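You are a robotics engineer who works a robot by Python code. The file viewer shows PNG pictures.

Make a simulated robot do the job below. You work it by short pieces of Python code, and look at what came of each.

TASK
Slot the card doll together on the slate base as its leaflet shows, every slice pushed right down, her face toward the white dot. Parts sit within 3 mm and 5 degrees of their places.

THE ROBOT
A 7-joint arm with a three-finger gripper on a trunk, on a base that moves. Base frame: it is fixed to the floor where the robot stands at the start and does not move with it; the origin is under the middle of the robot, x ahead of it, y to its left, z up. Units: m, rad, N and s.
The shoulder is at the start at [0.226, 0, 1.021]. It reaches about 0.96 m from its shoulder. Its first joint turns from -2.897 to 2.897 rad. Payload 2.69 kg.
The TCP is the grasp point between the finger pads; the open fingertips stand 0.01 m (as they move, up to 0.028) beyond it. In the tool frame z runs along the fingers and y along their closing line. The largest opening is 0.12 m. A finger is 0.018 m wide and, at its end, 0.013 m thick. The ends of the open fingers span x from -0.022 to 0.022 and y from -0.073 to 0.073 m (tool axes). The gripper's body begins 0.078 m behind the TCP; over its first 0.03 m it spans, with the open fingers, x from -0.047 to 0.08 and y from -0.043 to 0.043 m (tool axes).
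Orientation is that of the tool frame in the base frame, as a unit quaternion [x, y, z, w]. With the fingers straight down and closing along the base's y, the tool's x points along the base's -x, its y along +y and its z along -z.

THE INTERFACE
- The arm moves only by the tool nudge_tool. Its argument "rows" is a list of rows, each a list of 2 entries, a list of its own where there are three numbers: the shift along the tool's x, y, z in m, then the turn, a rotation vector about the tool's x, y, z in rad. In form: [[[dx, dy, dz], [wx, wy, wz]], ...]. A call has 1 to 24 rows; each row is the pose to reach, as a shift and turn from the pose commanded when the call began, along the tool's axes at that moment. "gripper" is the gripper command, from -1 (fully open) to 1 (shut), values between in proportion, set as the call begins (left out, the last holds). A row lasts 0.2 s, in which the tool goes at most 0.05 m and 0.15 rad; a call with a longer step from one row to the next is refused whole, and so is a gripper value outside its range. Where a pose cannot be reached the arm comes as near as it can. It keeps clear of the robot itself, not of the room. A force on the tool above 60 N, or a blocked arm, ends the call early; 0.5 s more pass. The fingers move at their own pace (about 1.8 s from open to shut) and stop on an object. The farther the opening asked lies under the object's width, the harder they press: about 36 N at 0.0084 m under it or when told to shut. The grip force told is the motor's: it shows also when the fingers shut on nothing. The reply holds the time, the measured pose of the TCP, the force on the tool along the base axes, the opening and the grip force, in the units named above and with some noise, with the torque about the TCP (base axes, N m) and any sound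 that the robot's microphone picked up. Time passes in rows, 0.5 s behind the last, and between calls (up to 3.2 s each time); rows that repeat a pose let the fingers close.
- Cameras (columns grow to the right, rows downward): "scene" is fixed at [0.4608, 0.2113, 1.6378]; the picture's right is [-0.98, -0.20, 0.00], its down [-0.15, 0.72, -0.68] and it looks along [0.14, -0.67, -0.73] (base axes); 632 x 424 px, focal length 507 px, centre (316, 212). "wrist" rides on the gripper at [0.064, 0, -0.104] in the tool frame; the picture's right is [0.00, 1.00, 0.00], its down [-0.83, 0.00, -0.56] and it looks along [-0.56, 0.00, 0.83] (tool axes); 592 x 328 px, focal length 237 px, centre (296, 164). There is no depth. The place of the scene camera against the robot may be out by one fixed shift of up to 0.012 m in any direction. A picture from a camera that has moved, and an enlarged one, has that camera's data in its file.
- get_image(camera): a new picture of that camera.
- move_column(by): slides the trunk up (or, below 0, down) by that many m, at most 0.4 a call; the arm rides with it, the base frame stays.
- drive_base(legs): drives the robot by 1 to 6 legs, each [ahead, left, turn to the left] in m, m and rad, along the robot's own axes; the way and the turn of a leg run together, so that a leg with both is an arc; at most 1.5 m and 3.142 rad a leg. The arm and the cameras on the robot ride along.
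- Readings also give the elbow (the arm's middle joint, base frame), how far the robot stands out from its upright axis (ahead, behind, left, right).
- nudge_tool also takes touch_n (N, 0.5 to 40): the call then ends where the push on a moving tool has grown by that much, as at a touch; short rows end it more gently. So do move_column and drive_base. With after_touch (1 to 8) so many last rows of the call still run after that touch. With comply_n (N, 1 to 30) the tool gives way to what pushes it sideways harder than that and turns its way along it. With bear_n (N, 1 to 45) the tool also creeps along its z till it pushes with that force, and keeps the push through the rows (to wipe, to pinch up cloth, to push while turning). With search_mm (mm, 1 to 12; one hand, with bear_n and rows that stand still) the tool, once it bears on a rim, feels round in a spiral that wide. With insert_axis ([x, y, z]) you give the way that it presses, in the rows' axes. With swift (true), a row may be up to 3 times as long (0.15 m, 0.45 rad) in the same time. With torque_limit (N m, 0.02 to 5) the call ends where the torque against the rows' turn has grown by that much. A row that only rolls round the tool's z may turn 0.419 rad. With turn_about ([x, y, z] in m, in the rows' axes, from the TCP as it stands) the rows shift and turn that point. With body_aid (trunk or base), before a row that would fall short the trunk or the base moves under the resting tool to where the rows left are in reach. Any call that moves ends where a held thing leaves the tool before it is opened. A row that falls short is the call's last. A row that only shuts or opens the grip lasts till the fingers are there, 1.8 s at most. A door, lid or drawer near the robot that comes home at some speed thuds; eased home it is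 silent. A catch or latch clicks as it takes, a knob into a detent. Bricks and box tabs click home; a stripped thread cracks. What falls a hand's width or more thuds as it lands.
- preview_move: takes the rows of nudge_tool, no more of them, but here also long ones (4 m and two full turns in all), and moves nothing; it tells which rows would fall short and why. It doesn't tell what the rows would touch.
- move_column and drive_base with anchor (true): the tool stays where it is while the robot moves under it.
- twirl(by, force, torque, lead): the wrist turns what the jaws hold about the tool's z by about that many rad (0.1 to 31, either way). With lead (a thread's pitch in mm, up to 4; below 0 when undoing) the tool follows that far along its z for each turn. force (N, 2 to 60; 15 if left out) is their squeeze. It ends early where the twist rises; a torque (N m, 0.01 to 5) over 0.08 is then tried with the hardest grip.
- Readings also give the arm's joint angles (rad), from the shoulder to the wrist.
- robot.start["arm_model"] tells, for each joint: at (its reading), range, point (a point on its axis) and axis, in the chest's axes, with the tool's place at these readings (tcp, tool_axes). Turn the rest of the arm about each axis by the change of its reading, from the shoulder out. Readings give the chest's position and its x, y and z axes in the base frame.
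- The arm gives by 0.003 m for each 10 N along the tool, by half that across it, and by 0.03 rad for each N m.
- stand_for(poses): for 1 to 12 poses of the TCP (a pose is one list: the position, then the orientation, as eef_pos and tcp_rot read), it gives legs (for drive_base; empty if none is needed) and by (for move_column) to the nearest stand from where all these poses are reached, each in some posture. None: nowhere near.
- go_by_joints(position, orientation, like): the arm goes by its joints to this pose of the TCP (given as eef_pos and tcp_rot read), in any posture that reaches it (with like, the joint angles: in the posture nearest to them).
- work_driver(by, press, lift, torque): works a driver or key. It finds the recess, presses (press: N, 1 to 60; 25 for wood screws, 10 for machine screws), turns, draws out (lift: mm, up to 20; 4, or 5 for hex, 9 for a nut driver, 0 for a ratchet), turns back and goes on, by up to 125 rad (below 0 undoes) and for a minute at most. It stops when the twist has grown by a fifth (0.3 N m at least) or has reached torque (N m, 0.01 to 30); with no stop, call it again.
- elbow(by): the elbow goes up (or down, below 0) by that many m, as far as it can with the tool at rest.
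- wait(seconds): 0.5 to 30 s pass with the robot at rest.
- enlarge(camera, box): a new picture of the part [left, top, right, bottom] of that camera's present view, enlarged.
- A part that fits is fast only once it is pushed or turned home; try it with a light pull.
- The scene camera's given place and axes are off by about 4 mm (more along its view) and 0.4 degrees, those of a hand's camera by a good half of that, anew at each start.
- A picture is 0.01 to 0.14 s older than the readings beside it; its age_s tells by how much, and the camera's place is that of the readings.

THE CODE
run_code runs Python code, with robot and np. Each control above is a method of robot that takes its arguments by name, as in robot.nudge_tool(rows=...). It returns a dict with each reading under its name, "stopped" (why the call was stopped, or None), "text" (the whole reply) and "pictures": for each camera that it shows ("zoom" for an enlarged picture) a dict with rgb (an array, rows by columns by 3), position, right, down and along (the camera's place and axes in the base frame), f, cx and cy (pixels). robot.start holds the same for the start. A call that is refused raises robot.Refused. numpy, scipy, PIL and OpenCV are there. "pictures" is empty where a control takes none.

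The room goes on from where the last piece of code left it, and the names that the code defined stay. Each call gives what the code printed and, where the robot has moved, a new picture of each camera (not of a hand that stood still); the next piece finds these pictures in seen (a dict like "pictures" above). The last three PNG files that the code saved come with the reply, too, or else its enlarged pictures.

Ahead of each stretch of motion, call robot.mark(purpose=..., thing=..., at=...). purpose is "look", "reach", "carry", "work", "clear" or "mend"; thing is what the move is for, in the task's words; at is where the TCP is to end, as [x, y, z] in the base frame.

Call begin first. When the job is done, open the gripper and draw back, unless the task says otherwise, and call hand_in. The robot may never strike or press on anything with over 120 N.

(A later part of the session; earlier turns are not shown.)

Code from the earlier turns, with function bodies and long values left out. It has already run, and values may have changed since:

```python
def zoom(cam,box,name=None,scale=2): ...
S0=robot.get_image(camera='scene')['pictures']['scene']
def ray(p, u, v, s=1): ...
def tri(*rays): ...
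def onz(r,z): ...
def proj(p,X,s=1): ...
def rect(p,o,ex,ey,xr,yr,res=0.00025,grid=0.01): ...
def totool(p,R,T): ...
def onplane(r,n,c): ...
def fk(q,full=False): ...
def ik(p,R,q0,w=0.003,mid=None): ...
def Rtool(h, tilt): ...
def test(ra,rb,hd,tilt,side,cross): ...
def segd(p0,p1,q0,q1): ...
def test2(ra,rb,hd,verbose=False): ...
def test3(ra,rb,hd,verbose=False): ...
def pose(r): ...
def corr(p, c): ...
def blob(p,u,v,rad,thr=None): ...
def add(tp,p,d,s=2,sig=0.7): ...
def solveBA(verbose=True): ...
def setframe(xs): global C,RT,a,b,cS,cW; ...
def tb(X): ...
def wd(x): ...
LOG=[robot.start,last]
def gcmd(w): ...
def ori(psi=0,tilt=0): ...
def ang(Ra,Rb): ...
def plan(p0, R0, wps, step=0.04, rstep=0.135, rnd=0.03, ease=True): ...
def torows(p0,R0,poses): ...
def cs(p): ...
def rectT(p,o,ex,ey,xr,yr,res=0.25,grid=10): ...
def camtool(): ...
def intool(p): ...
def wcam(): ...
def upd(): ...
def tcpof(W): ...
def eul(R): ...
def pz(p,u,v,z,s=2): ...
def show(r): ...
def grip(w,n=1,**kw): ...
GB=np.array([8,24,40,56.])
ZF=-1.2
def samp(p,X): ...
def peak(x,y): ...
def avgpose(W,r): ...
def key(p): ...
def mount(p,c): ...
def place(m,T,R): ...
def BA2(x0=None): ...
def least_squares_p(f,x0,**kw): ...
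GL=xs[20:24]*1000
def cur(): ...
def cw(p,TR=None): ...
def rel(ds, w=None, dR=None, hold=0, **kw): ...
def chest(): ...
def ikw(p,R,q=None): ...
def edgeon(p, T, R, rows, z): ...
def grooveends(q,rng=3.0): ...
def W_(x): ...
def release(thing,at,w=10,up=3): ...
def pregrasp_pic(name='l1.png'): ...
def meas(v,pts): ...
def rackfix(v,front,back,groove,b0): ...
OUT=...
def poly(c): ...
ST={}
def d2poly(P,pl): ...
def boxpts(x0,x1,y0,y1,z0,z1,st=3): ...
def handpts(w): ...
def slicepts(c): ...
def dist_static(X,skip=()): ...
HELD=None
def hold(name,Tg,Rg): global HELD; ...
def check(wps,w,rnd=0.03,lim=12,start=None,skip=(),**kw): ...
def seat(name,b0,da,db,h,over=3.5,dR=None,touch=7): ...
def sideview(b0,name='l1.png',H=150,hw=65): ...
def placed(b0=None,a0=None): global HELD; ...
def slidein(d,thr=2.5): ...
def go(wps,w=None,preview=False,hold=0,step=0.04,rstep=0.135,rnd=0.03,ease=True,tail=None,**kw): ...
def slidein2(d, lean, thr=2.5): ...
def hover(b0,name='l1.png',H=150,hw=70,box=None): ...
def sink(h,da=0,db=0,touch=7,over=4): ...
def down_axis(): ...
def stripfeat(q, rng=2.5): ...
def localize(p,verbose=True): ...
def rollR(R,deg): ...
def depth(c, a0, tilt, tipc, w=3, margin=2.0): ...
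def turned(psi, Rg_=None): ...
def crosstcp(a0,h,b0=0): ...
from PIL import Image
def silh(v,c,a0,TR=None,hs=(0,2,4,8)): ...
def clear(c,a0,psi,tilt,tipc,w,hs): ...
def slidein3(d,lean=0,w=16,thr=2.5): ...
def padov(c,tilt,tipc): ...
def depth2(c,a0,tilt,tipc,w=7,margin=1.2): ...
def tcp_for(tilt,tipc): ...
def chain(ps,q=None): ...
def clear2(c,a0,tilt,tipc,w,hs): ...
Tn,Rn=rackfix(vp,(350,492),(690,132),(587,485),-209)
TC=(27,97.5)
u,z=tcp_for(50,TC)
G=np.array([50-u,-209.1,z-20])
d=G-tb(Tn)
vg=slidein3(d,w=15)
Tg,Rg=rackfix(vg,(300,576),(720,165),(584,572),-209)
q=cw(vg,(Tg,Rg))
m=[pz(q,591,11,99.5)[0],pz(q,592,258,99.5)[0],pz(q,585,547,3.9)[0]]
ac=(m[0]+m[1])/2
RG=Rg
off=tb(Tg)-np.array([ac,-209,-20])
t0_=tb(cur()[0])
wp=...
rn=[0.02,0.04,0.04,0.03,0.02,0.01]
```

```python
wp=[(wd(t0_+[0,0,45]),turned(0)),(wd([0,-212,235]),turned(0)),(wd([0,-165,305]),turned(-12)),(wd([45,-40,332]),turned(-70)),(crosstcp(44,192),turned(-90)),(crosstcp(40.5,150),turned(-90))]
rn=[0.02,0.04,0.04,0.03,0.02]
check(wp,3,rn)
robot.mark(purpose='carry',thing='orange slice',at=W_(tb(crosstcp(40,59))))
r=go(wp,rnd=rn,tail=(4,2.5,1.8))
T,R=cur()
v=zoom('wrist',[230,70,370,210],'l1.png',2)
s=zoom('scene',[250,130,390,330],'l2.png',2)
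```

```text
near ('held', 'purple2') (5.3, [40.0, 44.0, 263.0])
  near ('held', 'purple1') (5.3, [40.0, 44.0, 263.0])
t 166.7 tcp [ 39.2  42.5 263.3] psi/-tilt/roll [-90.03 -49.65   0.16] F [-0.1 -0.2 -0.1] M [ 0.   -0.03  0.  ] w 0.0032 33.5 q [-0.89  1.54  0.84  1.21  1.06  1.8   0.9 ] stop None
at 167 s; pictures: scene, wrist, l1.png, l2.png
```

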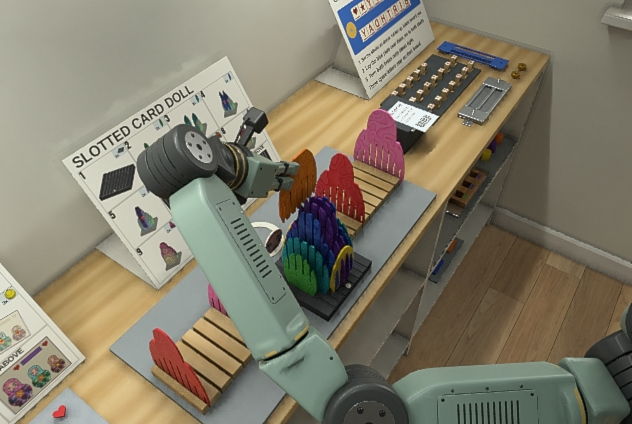

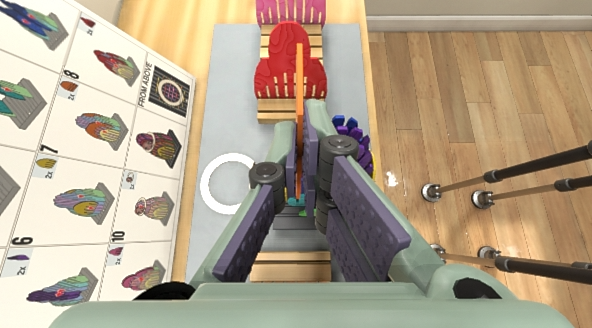

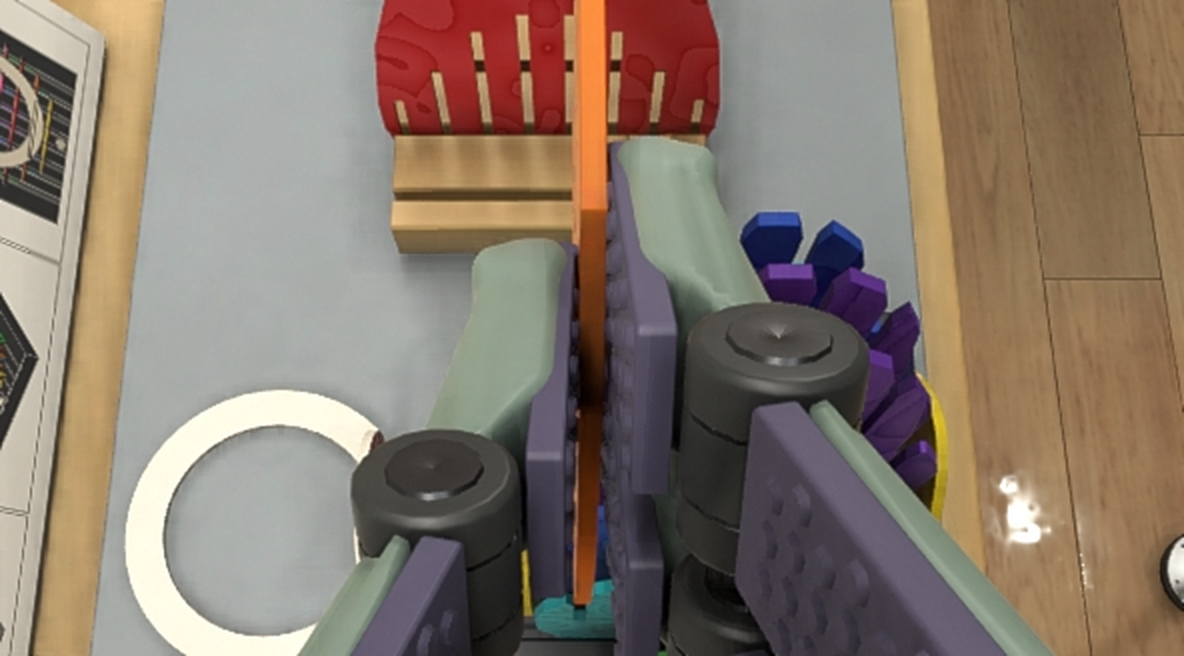

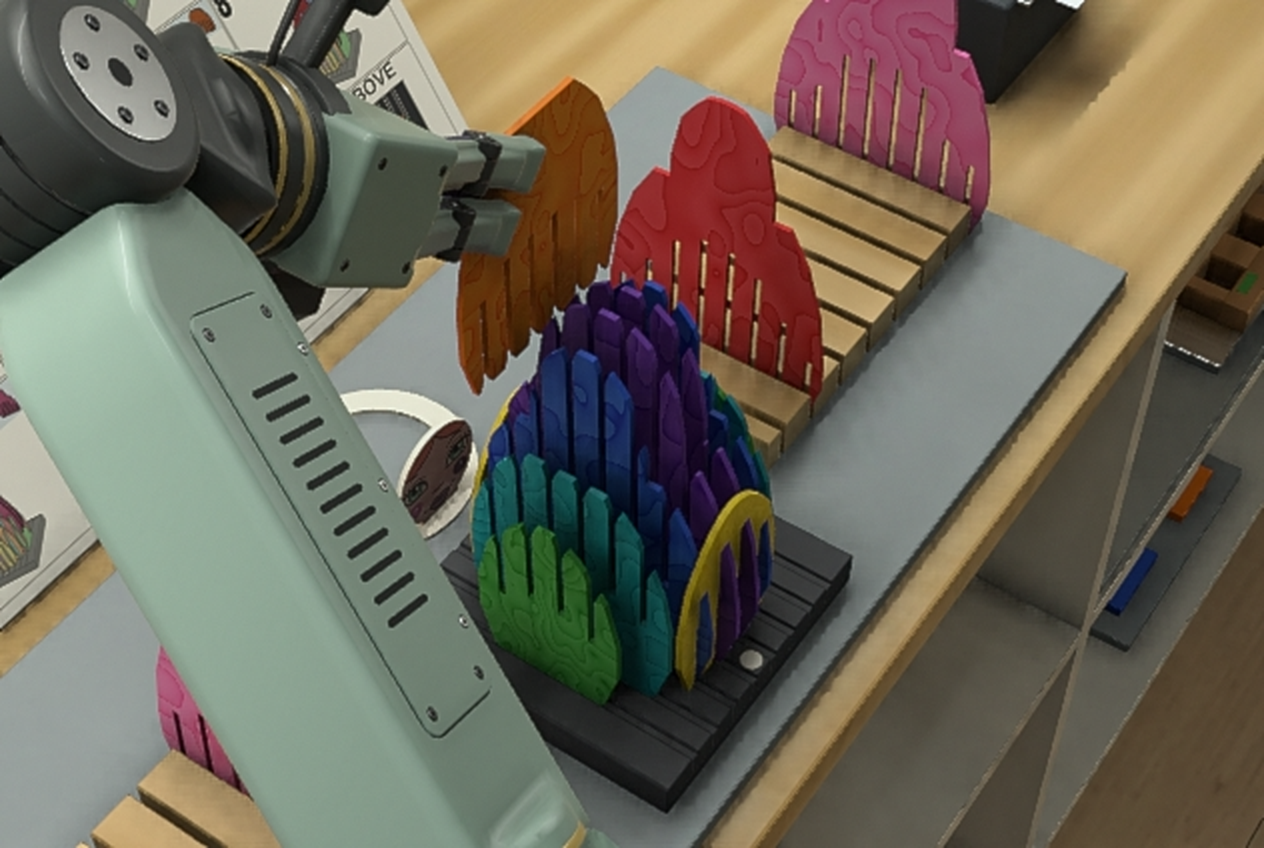

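```python
def heldX(TR=None):
    T,R=TR or cur(); return HELD[1]@(RT.T@R).T+tb(T)
def botends(TR=None):
    P=heldX(TR); n=len(poly(HELD[2])); bot=P[P[:,2]<P[:,2].min()+2.0]
    e0,e1=bot[bot[:,1].argmin()],bot[bot[:,1].argmax()]; print('bottom ends',e0.round(2),e1.round(2),'mid',((e0+e1)/2).round(2)); return e0,e1
def crossview(a0,name,z0,z1,hw=75,res=0.2):
    X=wd([[a0,bb,zz] for bb in(-hw,hw) for zz in(z0,z1)]); uv=proj(cs(S0),X)
    s=zoom('scene',[int(uv[:,0].min()-3),int(uv[:,1].min()-3),int(uv[:,0].max()+3),int(uv[:,1].max()+3)])
    Image.fromarray(rectT(cs(s),[a0-1.5,0,0],[0,-1,0],[0,0,1],(-hw,hw),(z0,z1),res,8)).save(name); return s
botends()
vl=zoom('wrist',[250,185,350,240],'l1.png',2); Tl,Rl=localize(vl); botends((Tl,Rl))
q=cw(vl,(Tl,Rl)); print('cam',tb(q['position']))
for X in ([40,41.5,46],[40,41.5,90],[40,53,174],[40,48,150],[24,57.5,42]): print(X,proj(q,wd(X),2).round(1))
s=crossview(40,'l2.png',110,280)
```

```text
bottom ends [ 39.57 -49.19 149.39] [ 39.43  46.81 150.  ] mid [ 39.5   -1.19 149.7 ]
loc n 2 1 rms 1.99 tcp [ 38.66  43.03 263.17] [-90.04 -49.63   0.13] shift [-0.57  0.55 -0.09]
bottom ends [ 38.92 -48.61 149.27] [ 38.83  47.39 149.91] mid [ 38.88  -0.61 149.59]
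cam [ 40.7781  79.5734 381.1295]
[40, 41.5, 46] [552.9 210.3]
[40, 41.5, 90] [553.8 161.7]
[40, 53, 174] [556.9 168.7]
[40, 48, 150] [555.7 145.3]
[24, 57.5, 42] [688.  349.9]
at 167 s; pictures: l1.png, l2.png
```

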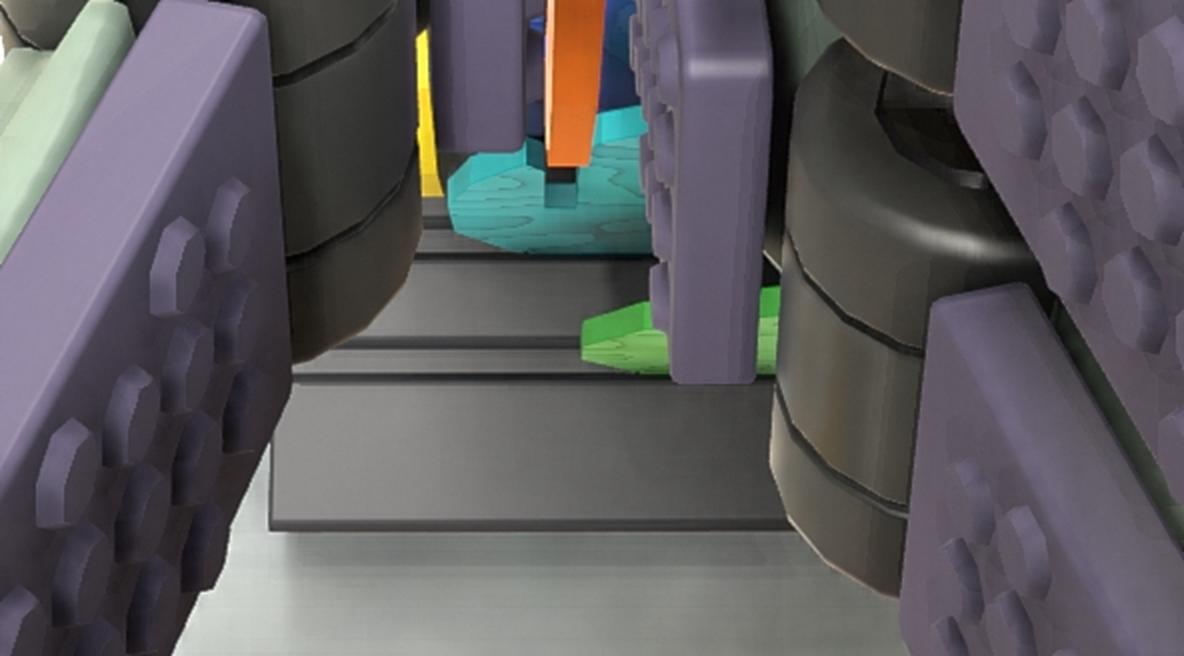

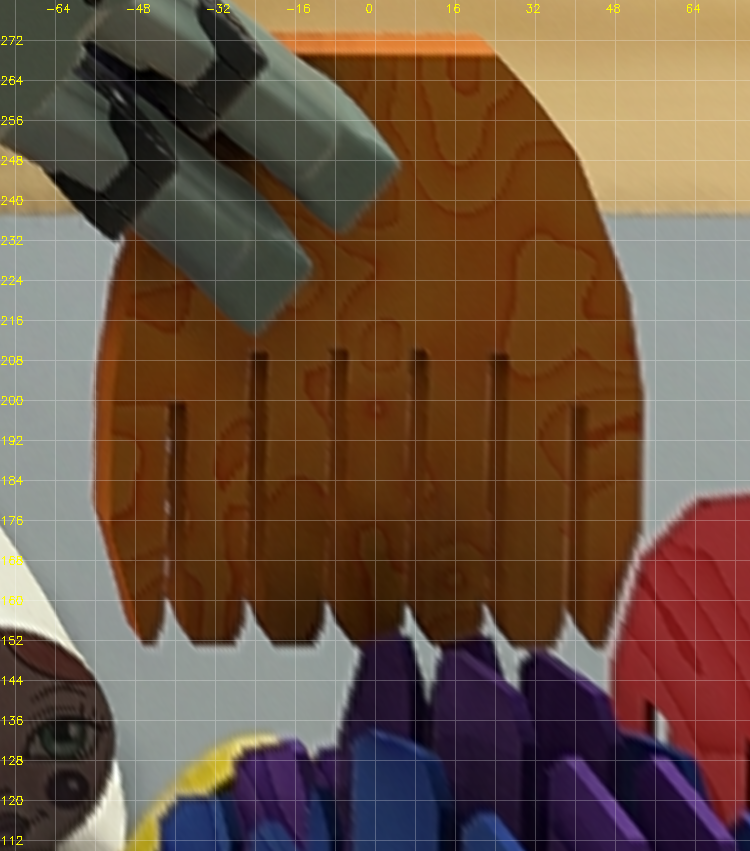

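```python
vg2=pregrasp_pic('l1.png'); q=cw(vg2)
X=heldX(); 
def atb(q,u,v,bb):
    o,d=ray(q,u,v,2); o=tb(o); d=d@RT; return o+d*(bb-o[1])/d[1]
def atz(q,u,v,z): return pz(q,u,v,z)
print(atz(q,591,11,269),atz(q,592,258,269.3),atz(q,585,547,174))
im=vg2['rgb'].astype(float); 
for row in (8,60,120,200,268):
    r_=im[row,280:312]; m=(r_[:,0]-r_[:,2]); print(row,np.round(m).astype(int).tolist())
```

```text
[ 39.2355 -24.7682 269.    ] [ 39.3018  20.7942 269.3   ] [ 39.7759  51.8638 174.    ]
8 [126, 124, 124, 125, 125, 124, 125, 124, 125, 134, 152, 169, 180, 182, 183, 183, 184, 184, 183, 174, 152, 130, 121, 119, 120, 118, 118, 119, 119, 120, 121, 117]
60 [128, 128, 128, 126, 119, 108, 98, 95, 106, 129, 156, 177, 183, 185, 185, 185, 184, 184, 182, 179, 173, 146, 123, 116, 115, 114, 115, 115, 115, 116, 115, 114]
120 [79, 79, 79, 79, 79, 78, 80, 87, 103, 121, 137, 155, 172, 181, 183, 184, 183, 182, 179, 173, 148, 96, 38, 5, -6, -9, -10, -9, -7, -1, 6, 11]
200 [-12, -12, -12, -12, -13, -12, -12, -12, -10, -5, 2, 11, 17, 18, 19, 22, 24, 23, 21, 15, 7, 4, 1, -4, -7, -8, -8, -7, -6, -6, -5, -8]
268 [-8, -9, -8, -8, -9, -13, -17, -9, 24, 69, 102, 120, 128, 129, 117, 73, 4, -62, -94, -101, -98, -88, -70, -41, -18, -7, -6, -6, -5, -5, -8, -8]
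at 167 s; pictures: l1.png
```

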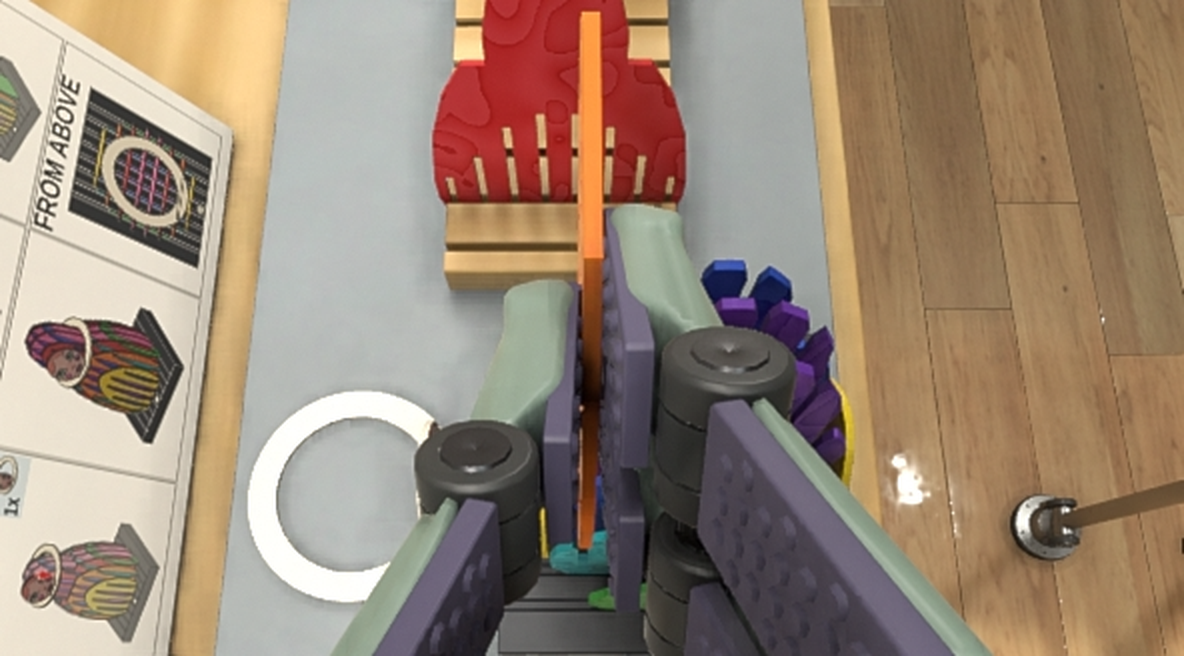

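```python
print(GB,GL,ZF)
q=cw(vl)
for uu,vv_ in((450,336),(450,348),(450,374),(450,383),(450,520),(450,530),(269,500),(430,254),(430,261)): print((uu,vv_),pz(q,uu,vv_,0).round(2))
```

```text
[ 8. 24. 40. 56.] [52.2851 48.2823 44.2663 29.2782] -1.2
(450, 336) [54.3 52.3  0. ]
(450, 348) [54.28 53.87  0.  ]
(450, 374) [54.25 57.26  0.  ]
(450, 383) [54.24 58.43  0.  ]
(450, 520) [54.09 75.98  0.  ]
(450, 530) [54.08 77.25  0.  ]
(269, 500) [77.9  73.44  0.  ]
(430, 254) [57.08 41.47  0.  ]
(430, 261) [57.07 42.4   0.  ]
at 167 s; pictures: none, as the robot has not moved
```

```python
robot.mark(purpose='work',thing='orange slice',at=W_(tb(crosstcp(40,59))))
zs=[5,14,24,34,46,58,70,80,86,89,90.5]
r=rel([[0.6,0.6,-z] for z in zs],touch_n=3)
T,R=cur(); botends()
v=zoom('wrist',[230,130,370,270],'l1.png',2)
s=zoom('scene',[260,170,380,330],'l2.png',2)
```

```text
t 170.8 tcp [ 37.8  42.4 173. ] psi/-tilt/roll [-90.17 -49.82   0.24] F [-0.4  0.3  1.7] M [-0.12  0.    0.02] w 0.0032 33.2 q [-0.96  1.37  0.92  1.35  1.14  1.73  0.96] stop None
bottom ends [ 38.09 -49.63  59.37] [38.07 46.37 59.7 ] mid [38.08 -1.63 59.53]
at 171 s; pictures: scene, wrist, l1.png, l2.png
```

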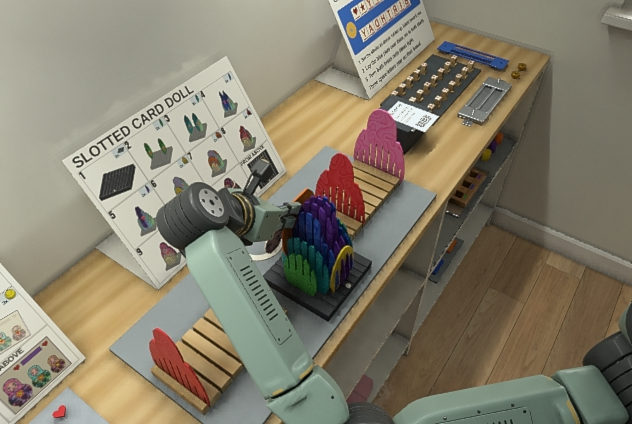

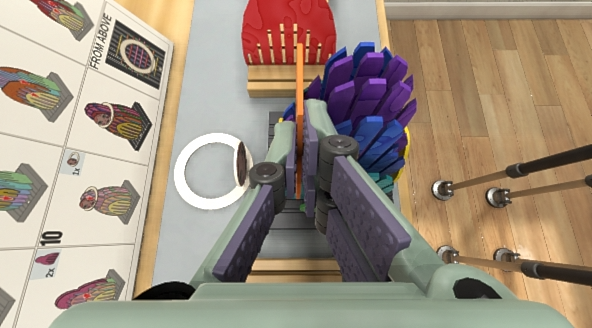

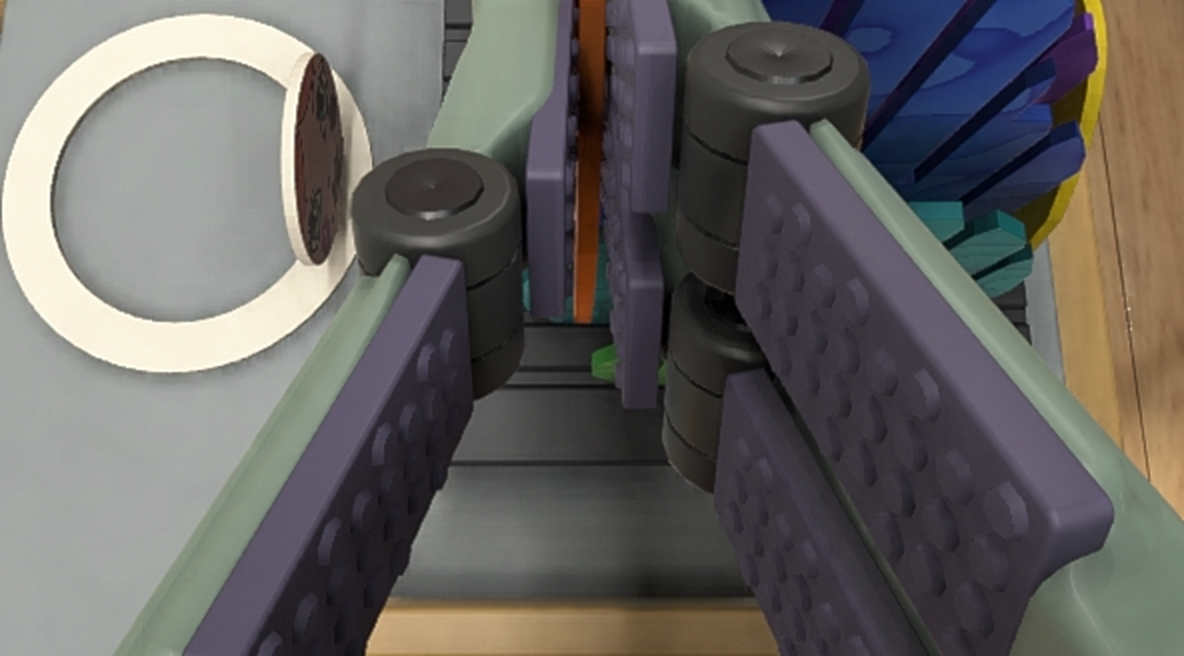

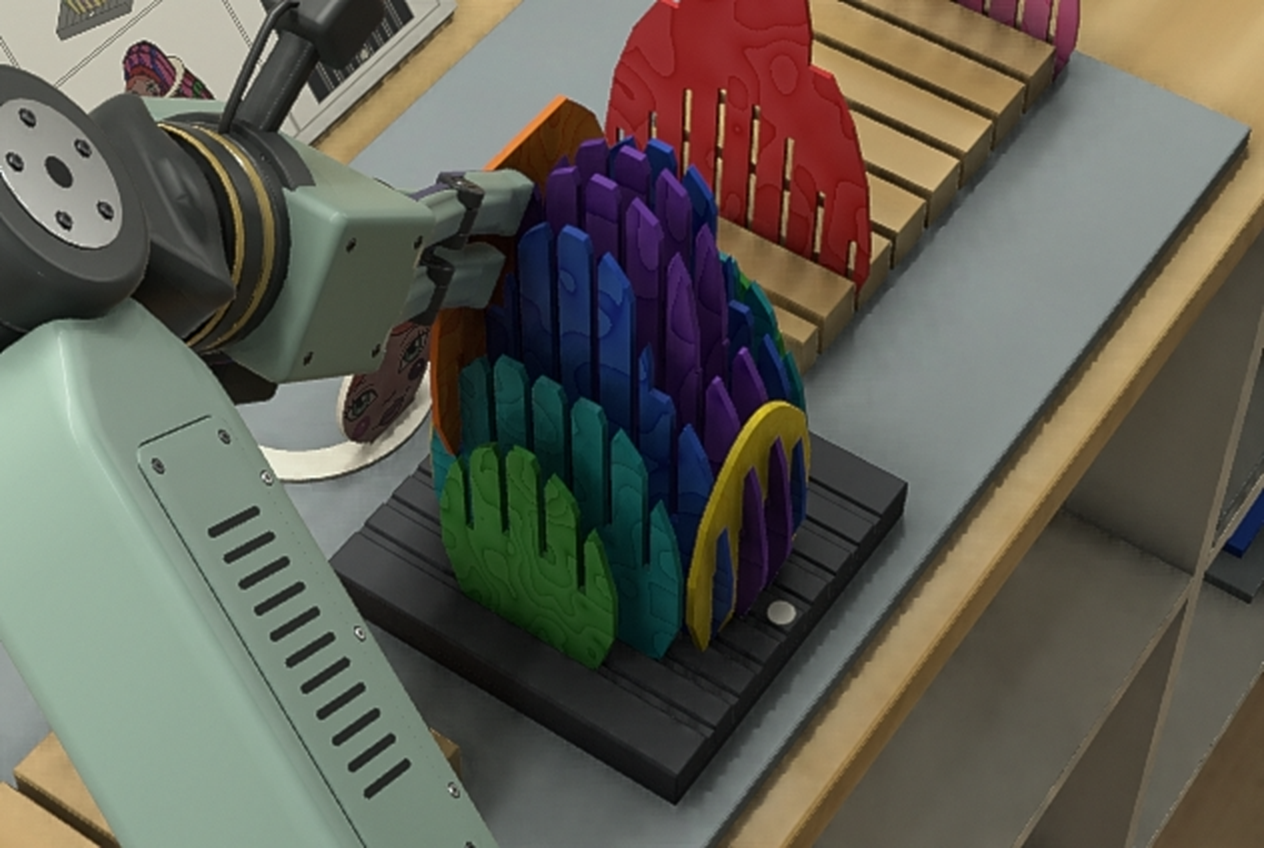

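```python
vl=zoom('wrist',[250,185,350,240],'l1.png',2); print(LOG[-1]['text'])
s=crossview(40,'l2.png',20,190)
```

```text
time_s: 170.8
eef_pos: [0.6426, -0.3529, 1.0047]
tcp_rot: [-0.501, 0.756, -0.234, -0.351]
force: [-0.3, 0.4, 1.7]
torque: [-0.11, 0.05, 0.02]
gripper_width: 0.0032
grip_force: 33.2
joint angles: [-0.956, 1.367, 0.918, 1.349, 1.138, 1.726, 0.958]
elbow: [0.4514, -0.014, 0.9749]
joints allow a turn about the tool's z of: [2.094, -4.538]
trunk travel left (down, up): [-0.601, 0.012]
robot x, y, heading: [-0.0783, -0.0381, -0.492]
stands out: [0.822, 0.306, 0.35, 0.306]
chest position: [0.0345, -0.0999, 1.0271]
chest axes: [[0.8818, -0.4716, 0.0002], [0.4716, 0.8818, 0.0], [-0.0001, 0.0001, 1.0]]
at 171 s; pictures: l1.png, l2.png
```

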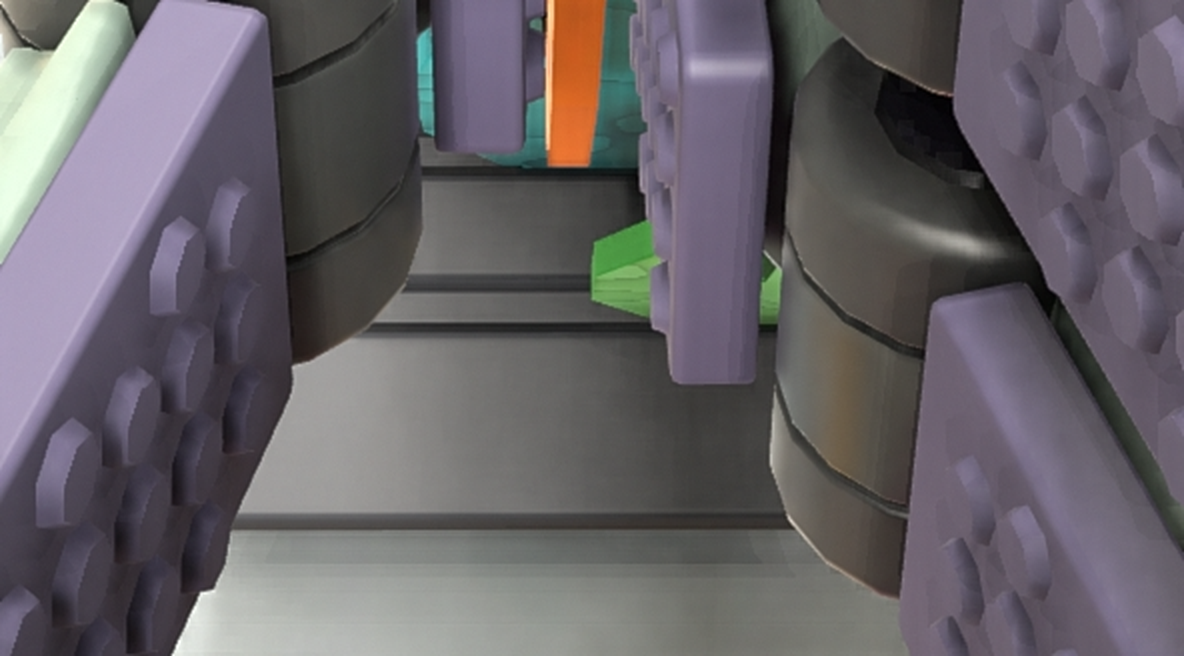

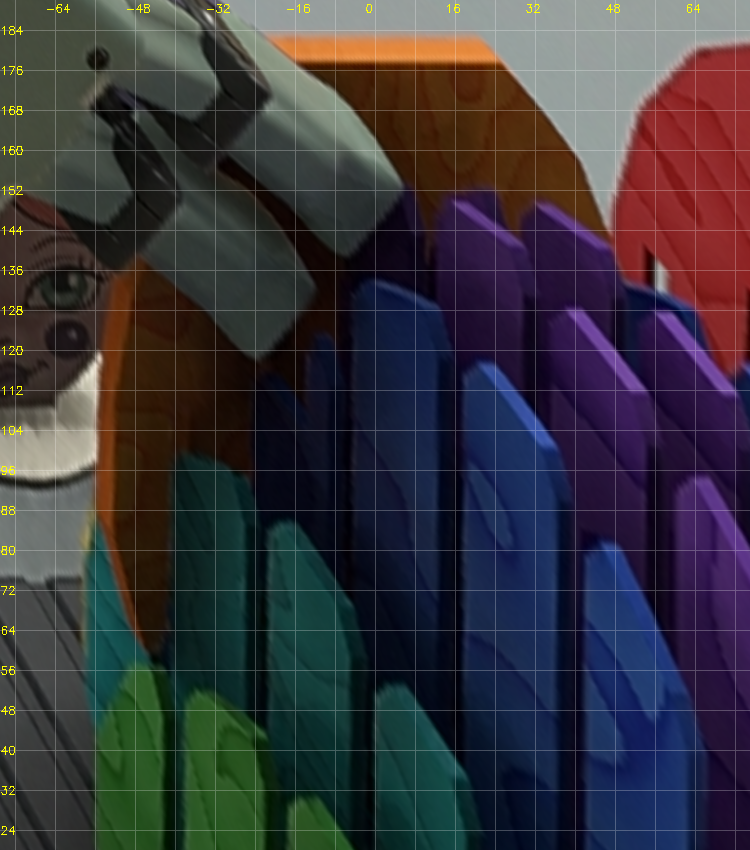

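```python
q=cw(vl)
for uu,vv_ in((480,275),(480,292),(480,323),(480,334),(450,514),(450,529)): print((uu,vv_),pz(q,uu,vv_,0).round(2))
print(pz(cw(v),442,30,0).round(2), pz(q,592,300,24).round(2))
```

```text
(480, 275) [46.9  51.88  0.  ]
(480, 292) [46.89 53.6   0.  ]
(480, 323) [46.88 56.72  0.  ]
(480, 334) [46.87 57.82  0.  ]
(450, 514) [49.8  75.51  0.  ]
(450, 529) [49.78 76.95  0.  ]
[ 77.12 -41.64   0.  ] [35.8  56.48 24.  ]
at 171 s; pictures: none, as the robot has not moved
```

```python
r=rel([[1.5,0.8,-0.6]])
robot.mark(purpose='clear',thing='orange slice',at=W_(tb(cur()[0])+[1,0,0]))
r=rel([[0.5,0,0],[1.0,0,0.3]],w=6.8)
T,R=cur(); v=zoom('wrist',[200,40,400,240],'l1.png',2)
s=crossview(40,'l2.png',-10,160); print(r['text'][-200:])
```

```text
t 171.2 tcp [ 38.5  43.3 173.6] psi/-tilt/roll [-90.11 -49.82   0.11] F [-0.6 -0.2  2.4] M [-0.14  0.02  0.  ] w 0.0032 33.1 q [-0.96  1.37  0.92  1.34  1.14  1.73  0.96] stop None
t 172.2 tcp [ 40.8  43.6 171.9] psi/-tilt/roll [-90.01 -50.01   0.09] F [-1.  -0.1  0.6] M [ 0.    0.02 -0.02] w 0.0072 0.0 q [-0.95  1.37  0.92  1.33  1.14  1.73  0.96] stop None
x, y, heading: [-0.0783, -0.0381, -0.492]
stands out: [0.824, 0.306, 0.349, 0.306]
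chest position: [0.0346, -0.0999, 1.027]
chest axes: [[0.8818, -0.4717, 0.0], [0.4717, 0.8818, 0.0], [0.0, 0.0, 1.0]]
at 172 s; pictures: scene, wrist, l1.png, l2.png
```

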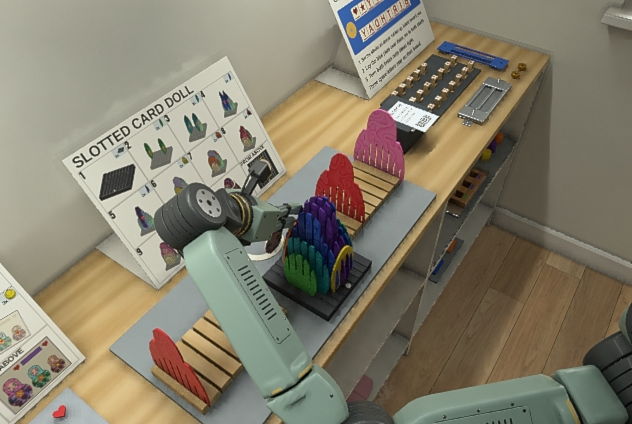

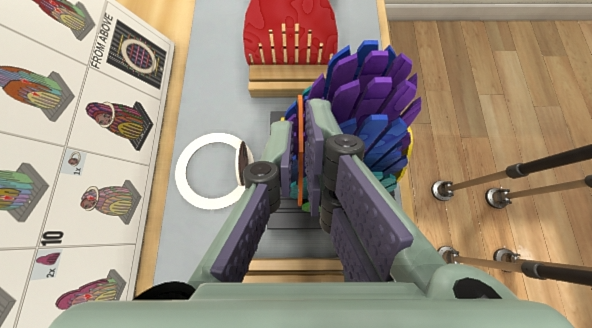

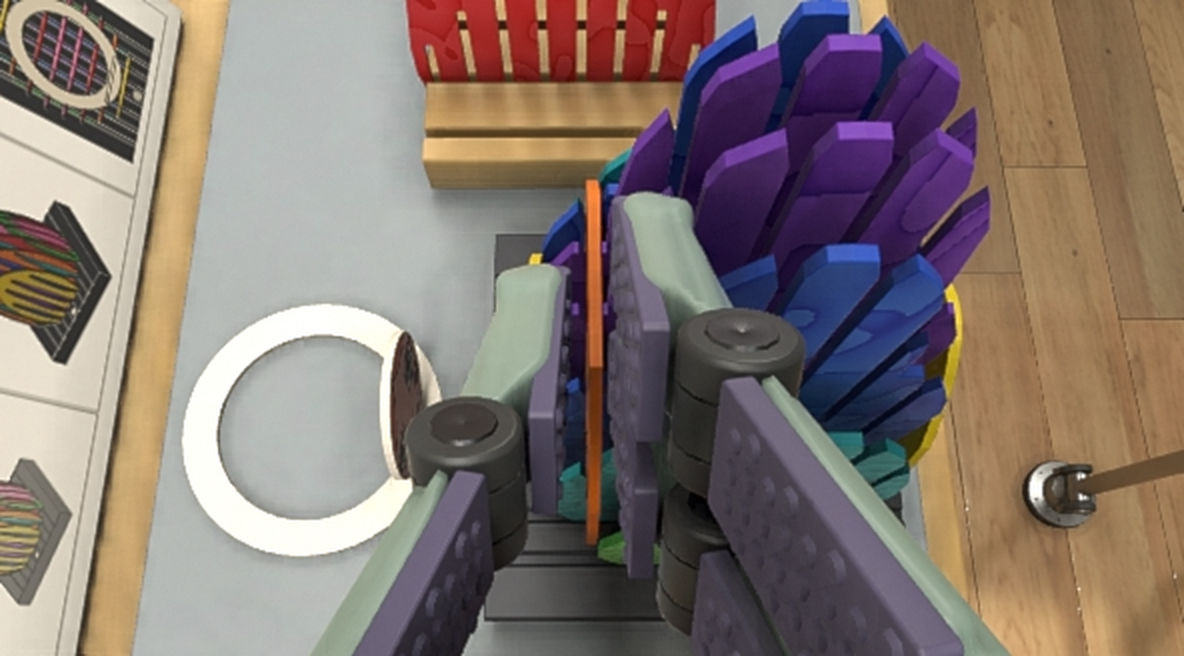

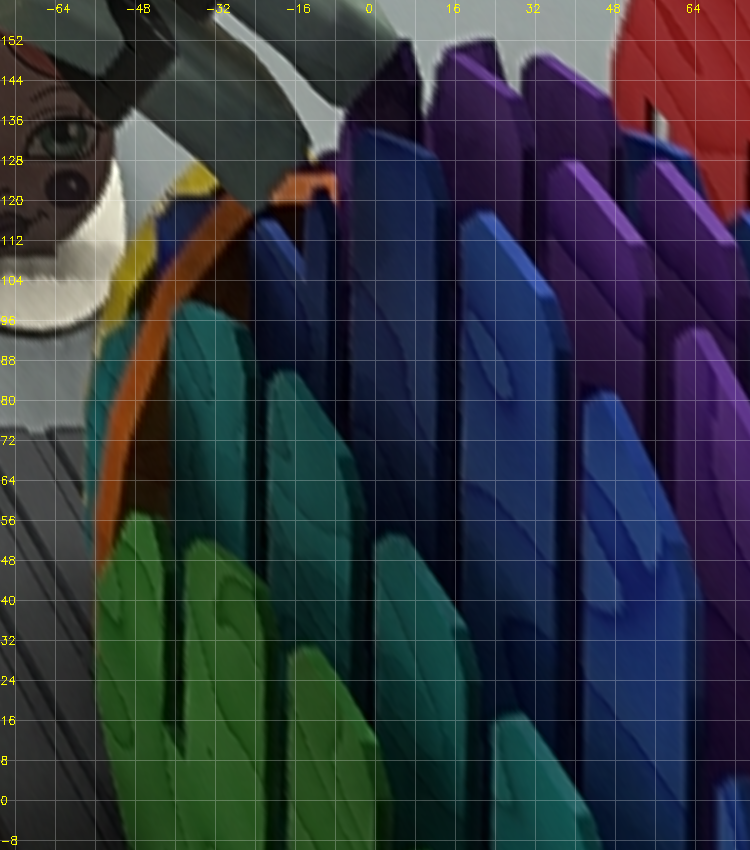

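```python
silh(v,'orange',40,hs=(0,2,4)); print(proj(cw(v),wd([[40,-22.5,119.5],[40,22.5,119.5],[40,-22.5,121.5],[40,22.5,121.5]]),2).round(1))
placed(a0=40)
for tilt,tc in((45,(35.5,82)),(45,(35,82)),(45,(35,80)),(40,(35.5,80)),(35,(36,77))): print(tilt,tc,padov('orange',tilt,tc),clear2('orange',-40,tilt,tc,7,(46,48,50,54,60,70,80)))
```

```text
0 [589.1 195. ] [ 40. -37.  96.] [587.7 545.2] [40. 53. 24.]
2 [589.2 191.2] [ 40. -37.  98.] [587.8 544.6] [40. 53. 26.]
4 [590.9 187. ] [ 40. -22. 124.] [587.8 543.9] [40. 53. 28.]
[[590.6 195.9]
 [591.6 368.1]
 [590.7 191.5]
 [591.7 365.3]]
45 (35.5, 82) [115, 176, 44] [(46, {'teal2': 1.9}), (48, {}), (50, {}), (54, {}), (60, {}), (70, {}), (80, {})]
45 (35, 82) [122, 182, 54] [(46, {'teal2': 1.9, 'blue2': 2.8}), (48, {'blue2': 2.8}), (50, {'blue2': 2.8}), (54, {'blue2': 2.8}), (60, {'blue2': 2.8}), (70, {'blue2': 2.8}), (80, {})]
45 (35, 80) [137, 199, 67] [(46, {'teal2': 0.5, 'blue2': 2.8}), (48, {'teal2': 1.9, 'blue2': 2.8}), (50, {'blue2': 2.8}), (54, {'blue2': 2.8}), (60, {'blue2': 2.8}), (70, {'blue2': 2.8}), (80, {})]
40 (35.5, 80) [136, 216, 45] [(46, {'teal2': 0.9, 'blue2': 2.8}), (48, {'teal2': 2.5, 'blue2': 2.8}), (50, {'blue2': 2.8}), (54, {'blue2': 2.8}), (60, {'blue2': 2.8}), (70, {'blue2': 2.8}), (80, {})]
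35 (36, 77) [158, 262, 46] [(46, {'teal2': 0.9, 'blue2': 2.8}), (48, {'teal2': 1.7, 'blue2': 2.8}), (50, {'teal2': 2.6, 'blue2': 2.8}), (54, {'blue2': 2.8}), (60, {'blue2': 2.8}), (70, {'blue2': 2.8}), (80, {})]
at 172 s; pictures: none, as the robot has not moved
```

```python
OUT['orange']=[(48,0),(53,24.9),(53,49.8),(50,74.7),(39.6,99.6),(22.6,119.5)]
OUT['teal']=[(43.7,-12),(44,0),(48,2)]+OUT['orange'][1:]
silh(v,'orange',40,hs=(0,2))
for tilt,tc in((45,(35.5,86)),(45,(35.5,84)),(45,(35.5,82)),(40,(36,82)),(35,(36.5,80))): print(tilt,tc,padov('orange',tilt,tc),clear2('orange',-40,tilt,tc,7,(44,46,48,50,54,60,70,80)))
```

```text
0 [589.3 179.9] [ 40. -40. 100.] [587.7 544.9] [40. 53. 25.]
2 [589.4 175.9] [ 40. -40. 102.] [587.8 544.3] [40. 53. 27.]
45 (35.5, 86) [140, 192, 53] [(44, {}), (46, {}), (48, {}), (50, {}), (54, {}), (60, {}), (70, {}), (80, {})]
45 (35.5, 84) [154, 212, 65] [(44, {'teal2': 1.9}), (46, {}), (48, {}), (50, {}), (54, {}), (60, {}), (70, {}), (80, {})]
45 (35.5, 82) [167, 231, 75] [(44, {'teal2': 0.3}), (46, {'teal2': 1.9}), (48, {}), (50, {}), (54, {}), (60, {}), (70, {}), (80, {})]
40 (36, 82) [167, 246, 54] [(44, {'teal2': 1.2}), (46, {'teal2': 2.6}), (48, {}), (50, {}), (54, {}), (60, {}), (70, {}), (80, {})]
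35 (36.5, 80) [181, 285, 51] [(44, {'teal2': 1.6}), (46, {'teal2': 2.3}), (48, {}), (50, {}), (54, {}), (60, {}), (70, {}), (80, {})]
at 172 s; pictures: none, as the robot has not moved
```

```python
TC=(35.5,85); TILT=45
u,z=tcp_for(TILT,TC); G=np.array([50-u,153,z-20]); Rq=ori(0,TILT); zt_=RT.T@Rq[:,2]; PG=G-zt_*32; print(G,PG)
ST['pink2']=('pink',np.array([50,177,-20.]),0)
wp=[(wd([45,62,200]),ori(-90,50)),(wd([5,100,210]),ori(-55,47)),(wd([-42,140,160]),ori(-8,45)),(wd(PG+[-10,-1,18]),Rq),(wd(PG+[0,-1,0]),Rq)]
rn=[0.015,0.04,0.04,0.015]
check(wp,7,rn,lim=20)
chain([(tb(p_),R_) for p_,R_ in wp]+[(G,Rq)])
check([(wd(G),Rq)],11,start=(wd(PG),Rq),skip=('orange2',))
```

```text
[ -2.117 153.     81.617] [-24.7444 153.     104.2444]
  near ('hand', 'blue2') (4.3, [42.0, 47.0, 177.0])
  near ('hand', 'purple2') (5.0, [42.0, 47.0, 177.0])
  near ('hand', 'pink2') (7.9, [-25.0, 152.0, 104.0])
  near ('hand', 'orange2') (17.3, [-25.0, 152.0, 104.0])
[ 45.  62. 200.] [-1.07  1.69  1.3   1.25  0.72  1.55  1.16] 0.0 0.46
[  5. 100. 210.] [-1.43  1.66  1.19  1.78  1.03  1.18  0.48] 0.0 0.5
[-42. 140. 160.] [-1.63  1.66  1.21  2.28  1.74  1.16 -0.7 ] 0.0001 0.29
[-35. 152. 122.] [-1.61  1.63  1.31  2.31  1.93  1.19 -0.88] 0.0001 0.26
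[-25. 152. 104.] [-1.59  1.58  1.34  2.29  2.    1.2  -0.88] 0.0001 0.27
[ -2. 153.  82.] [-1.54  1.53  1.4   2.24  2.07  1.19 -0.87] 0.0001 0.33
  near ('hand', 'pink2') (1.4, [-2.0, 153.0, 82.0])
at 172 s; pictures: none, as the robot has not moved
```

```python
robot.mark(purpose='reach',thing='orange slice',at=W_(G))
r=go(wp,rnd=rn)
vp=pregrasp_pic('l1.png')
s=zoom('scene',[190,180,390,350],'l2.png',2)
```

```text
t 175.9 tcp [-24.4 152.9 104.6] psi/-tilt/roll [ -0.49 -45.     0.37] F [ 0.5 -0.7 -0.5] M [ 0.03 -0.01  0.01] w 0.0072 0.0 q [-1.52  1.35  1.23  2.29  2.08  1.41 -0.76] stop None
at 176 s; pictures: scene, wrist, l1.png, l2.png
```

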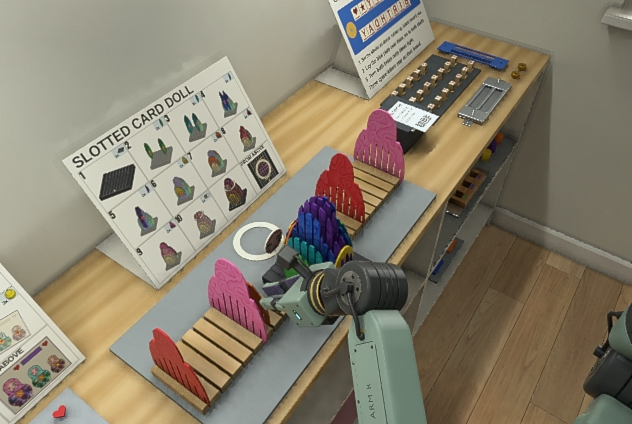

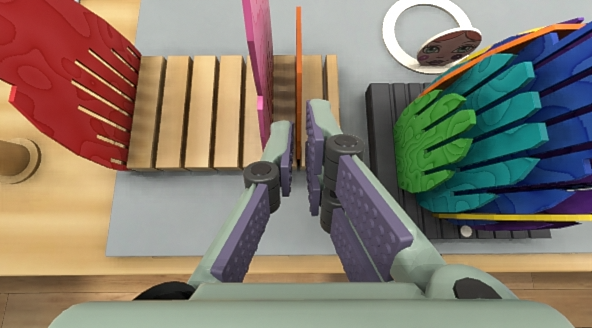

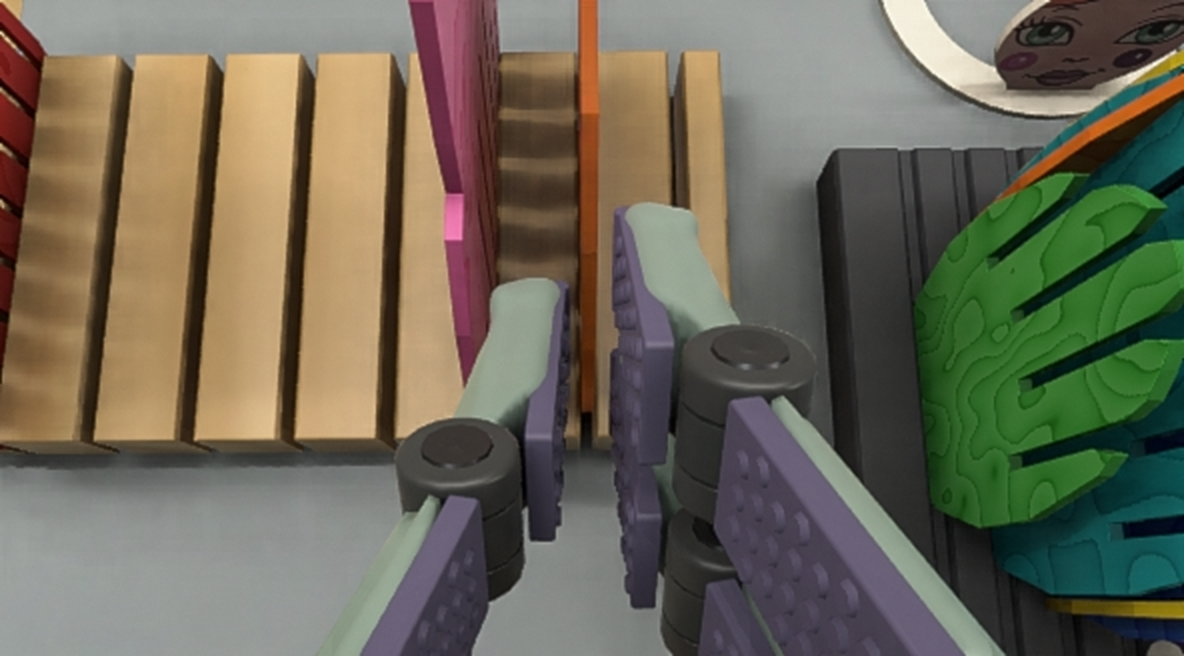

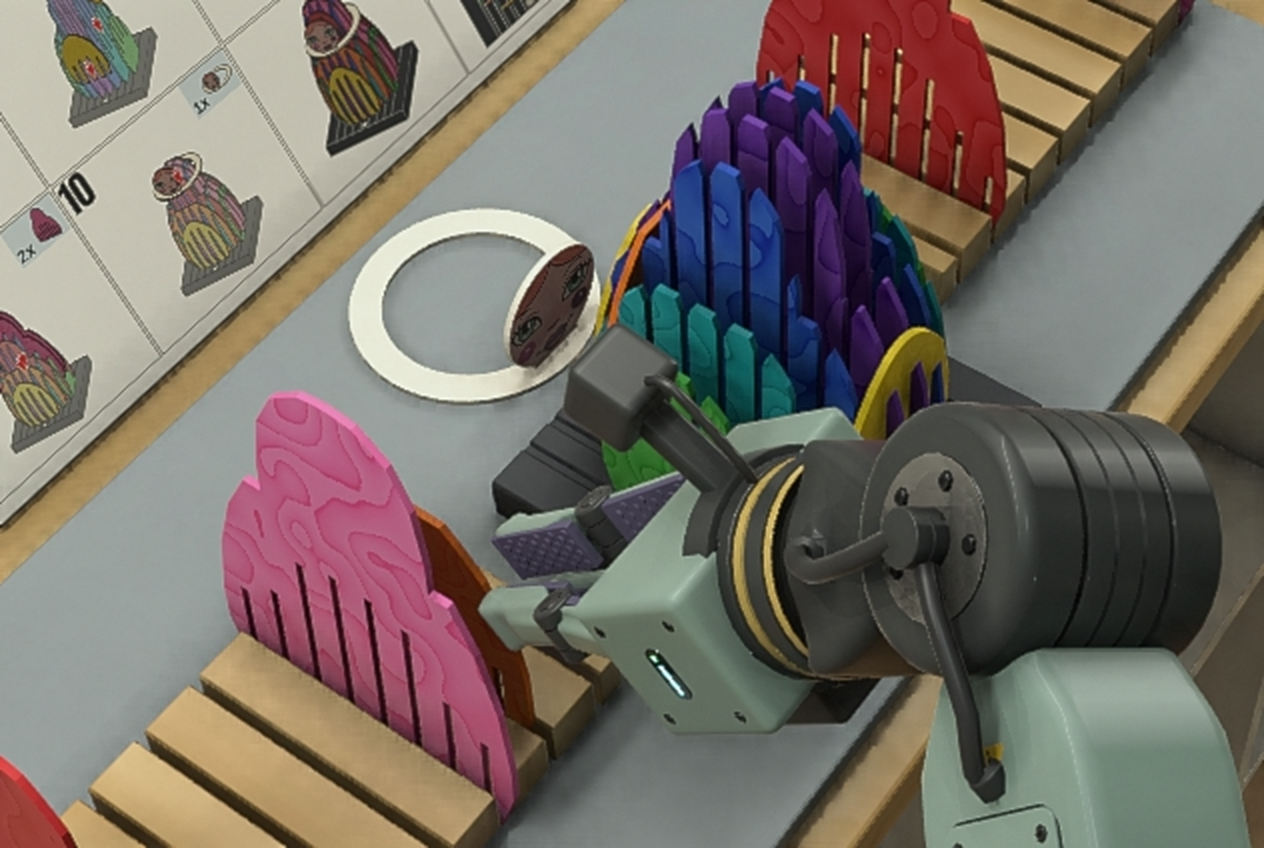

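```python
Tn,Rn=rackfix(vp,(340,439),(540,53),(586,428),153)
q=cw(vp,(Tn,Rn))
print('top near',pz(q,589.5,113,99.5).round(2),'low',pz(q,586,411,4.9).round(2),'pink shoulder',pz(q,454,195,99.5).round(1),pz(q,454,238,99.5).round(1))
print(proj(q,wd([[50-39.6,153,79.6],[50-50,153,54.7]]),2))
print(G-tb(Tn))
```

```text
rackfix [ 0.07 -0.16 -0.26] [-24.37 152.76 104.3 ]
top near [ 27.59 152.73  99.5 ] low [ -3.31 153.01   4.9 ] pink shoulder [ 12.8 175.3  99.5] [  5.2 175.1  99.5]
[[587.7812 255.7299]
 [587.2651 346.97  ]]
[ 22.2564   0.244  -22.683 ]
at 176 s; pictures: none, as the robot has not moved
```

```python
d=G-tb(Tn); d[0]-=0.8; d[1]=-0.3
vg=slidein3(d,w=10.3)
```

```text
t 177.2 tcp [ -2.1 153.8  82.3] psi/-tilt/roll [ -0.56 -44.94   0.38] F [ 0.2  0.4 -0.1] M [ 0.02  0.01 -0.04] w 0.0102 0.0 q [-1.48  1.32  1.28  2.24  2.14  1.38 -0.74] stop None
t 177.9 tcp [ -2.  153.9  82.2] psi/-tilt/roll [ -0.56 -44.94   0.38] F [-0.5 -0.1  0.5] M [ 0.01 -0.01 -0.02] w 0.0029 30.8 q [-1.48  1.32  1.28  2.24  2.14  1.38 -0.74] stop None
    ['mean force: [-0.21, -0.13, -0.2]']
at 178 s; pictures: scene, wrist, l2.png
```

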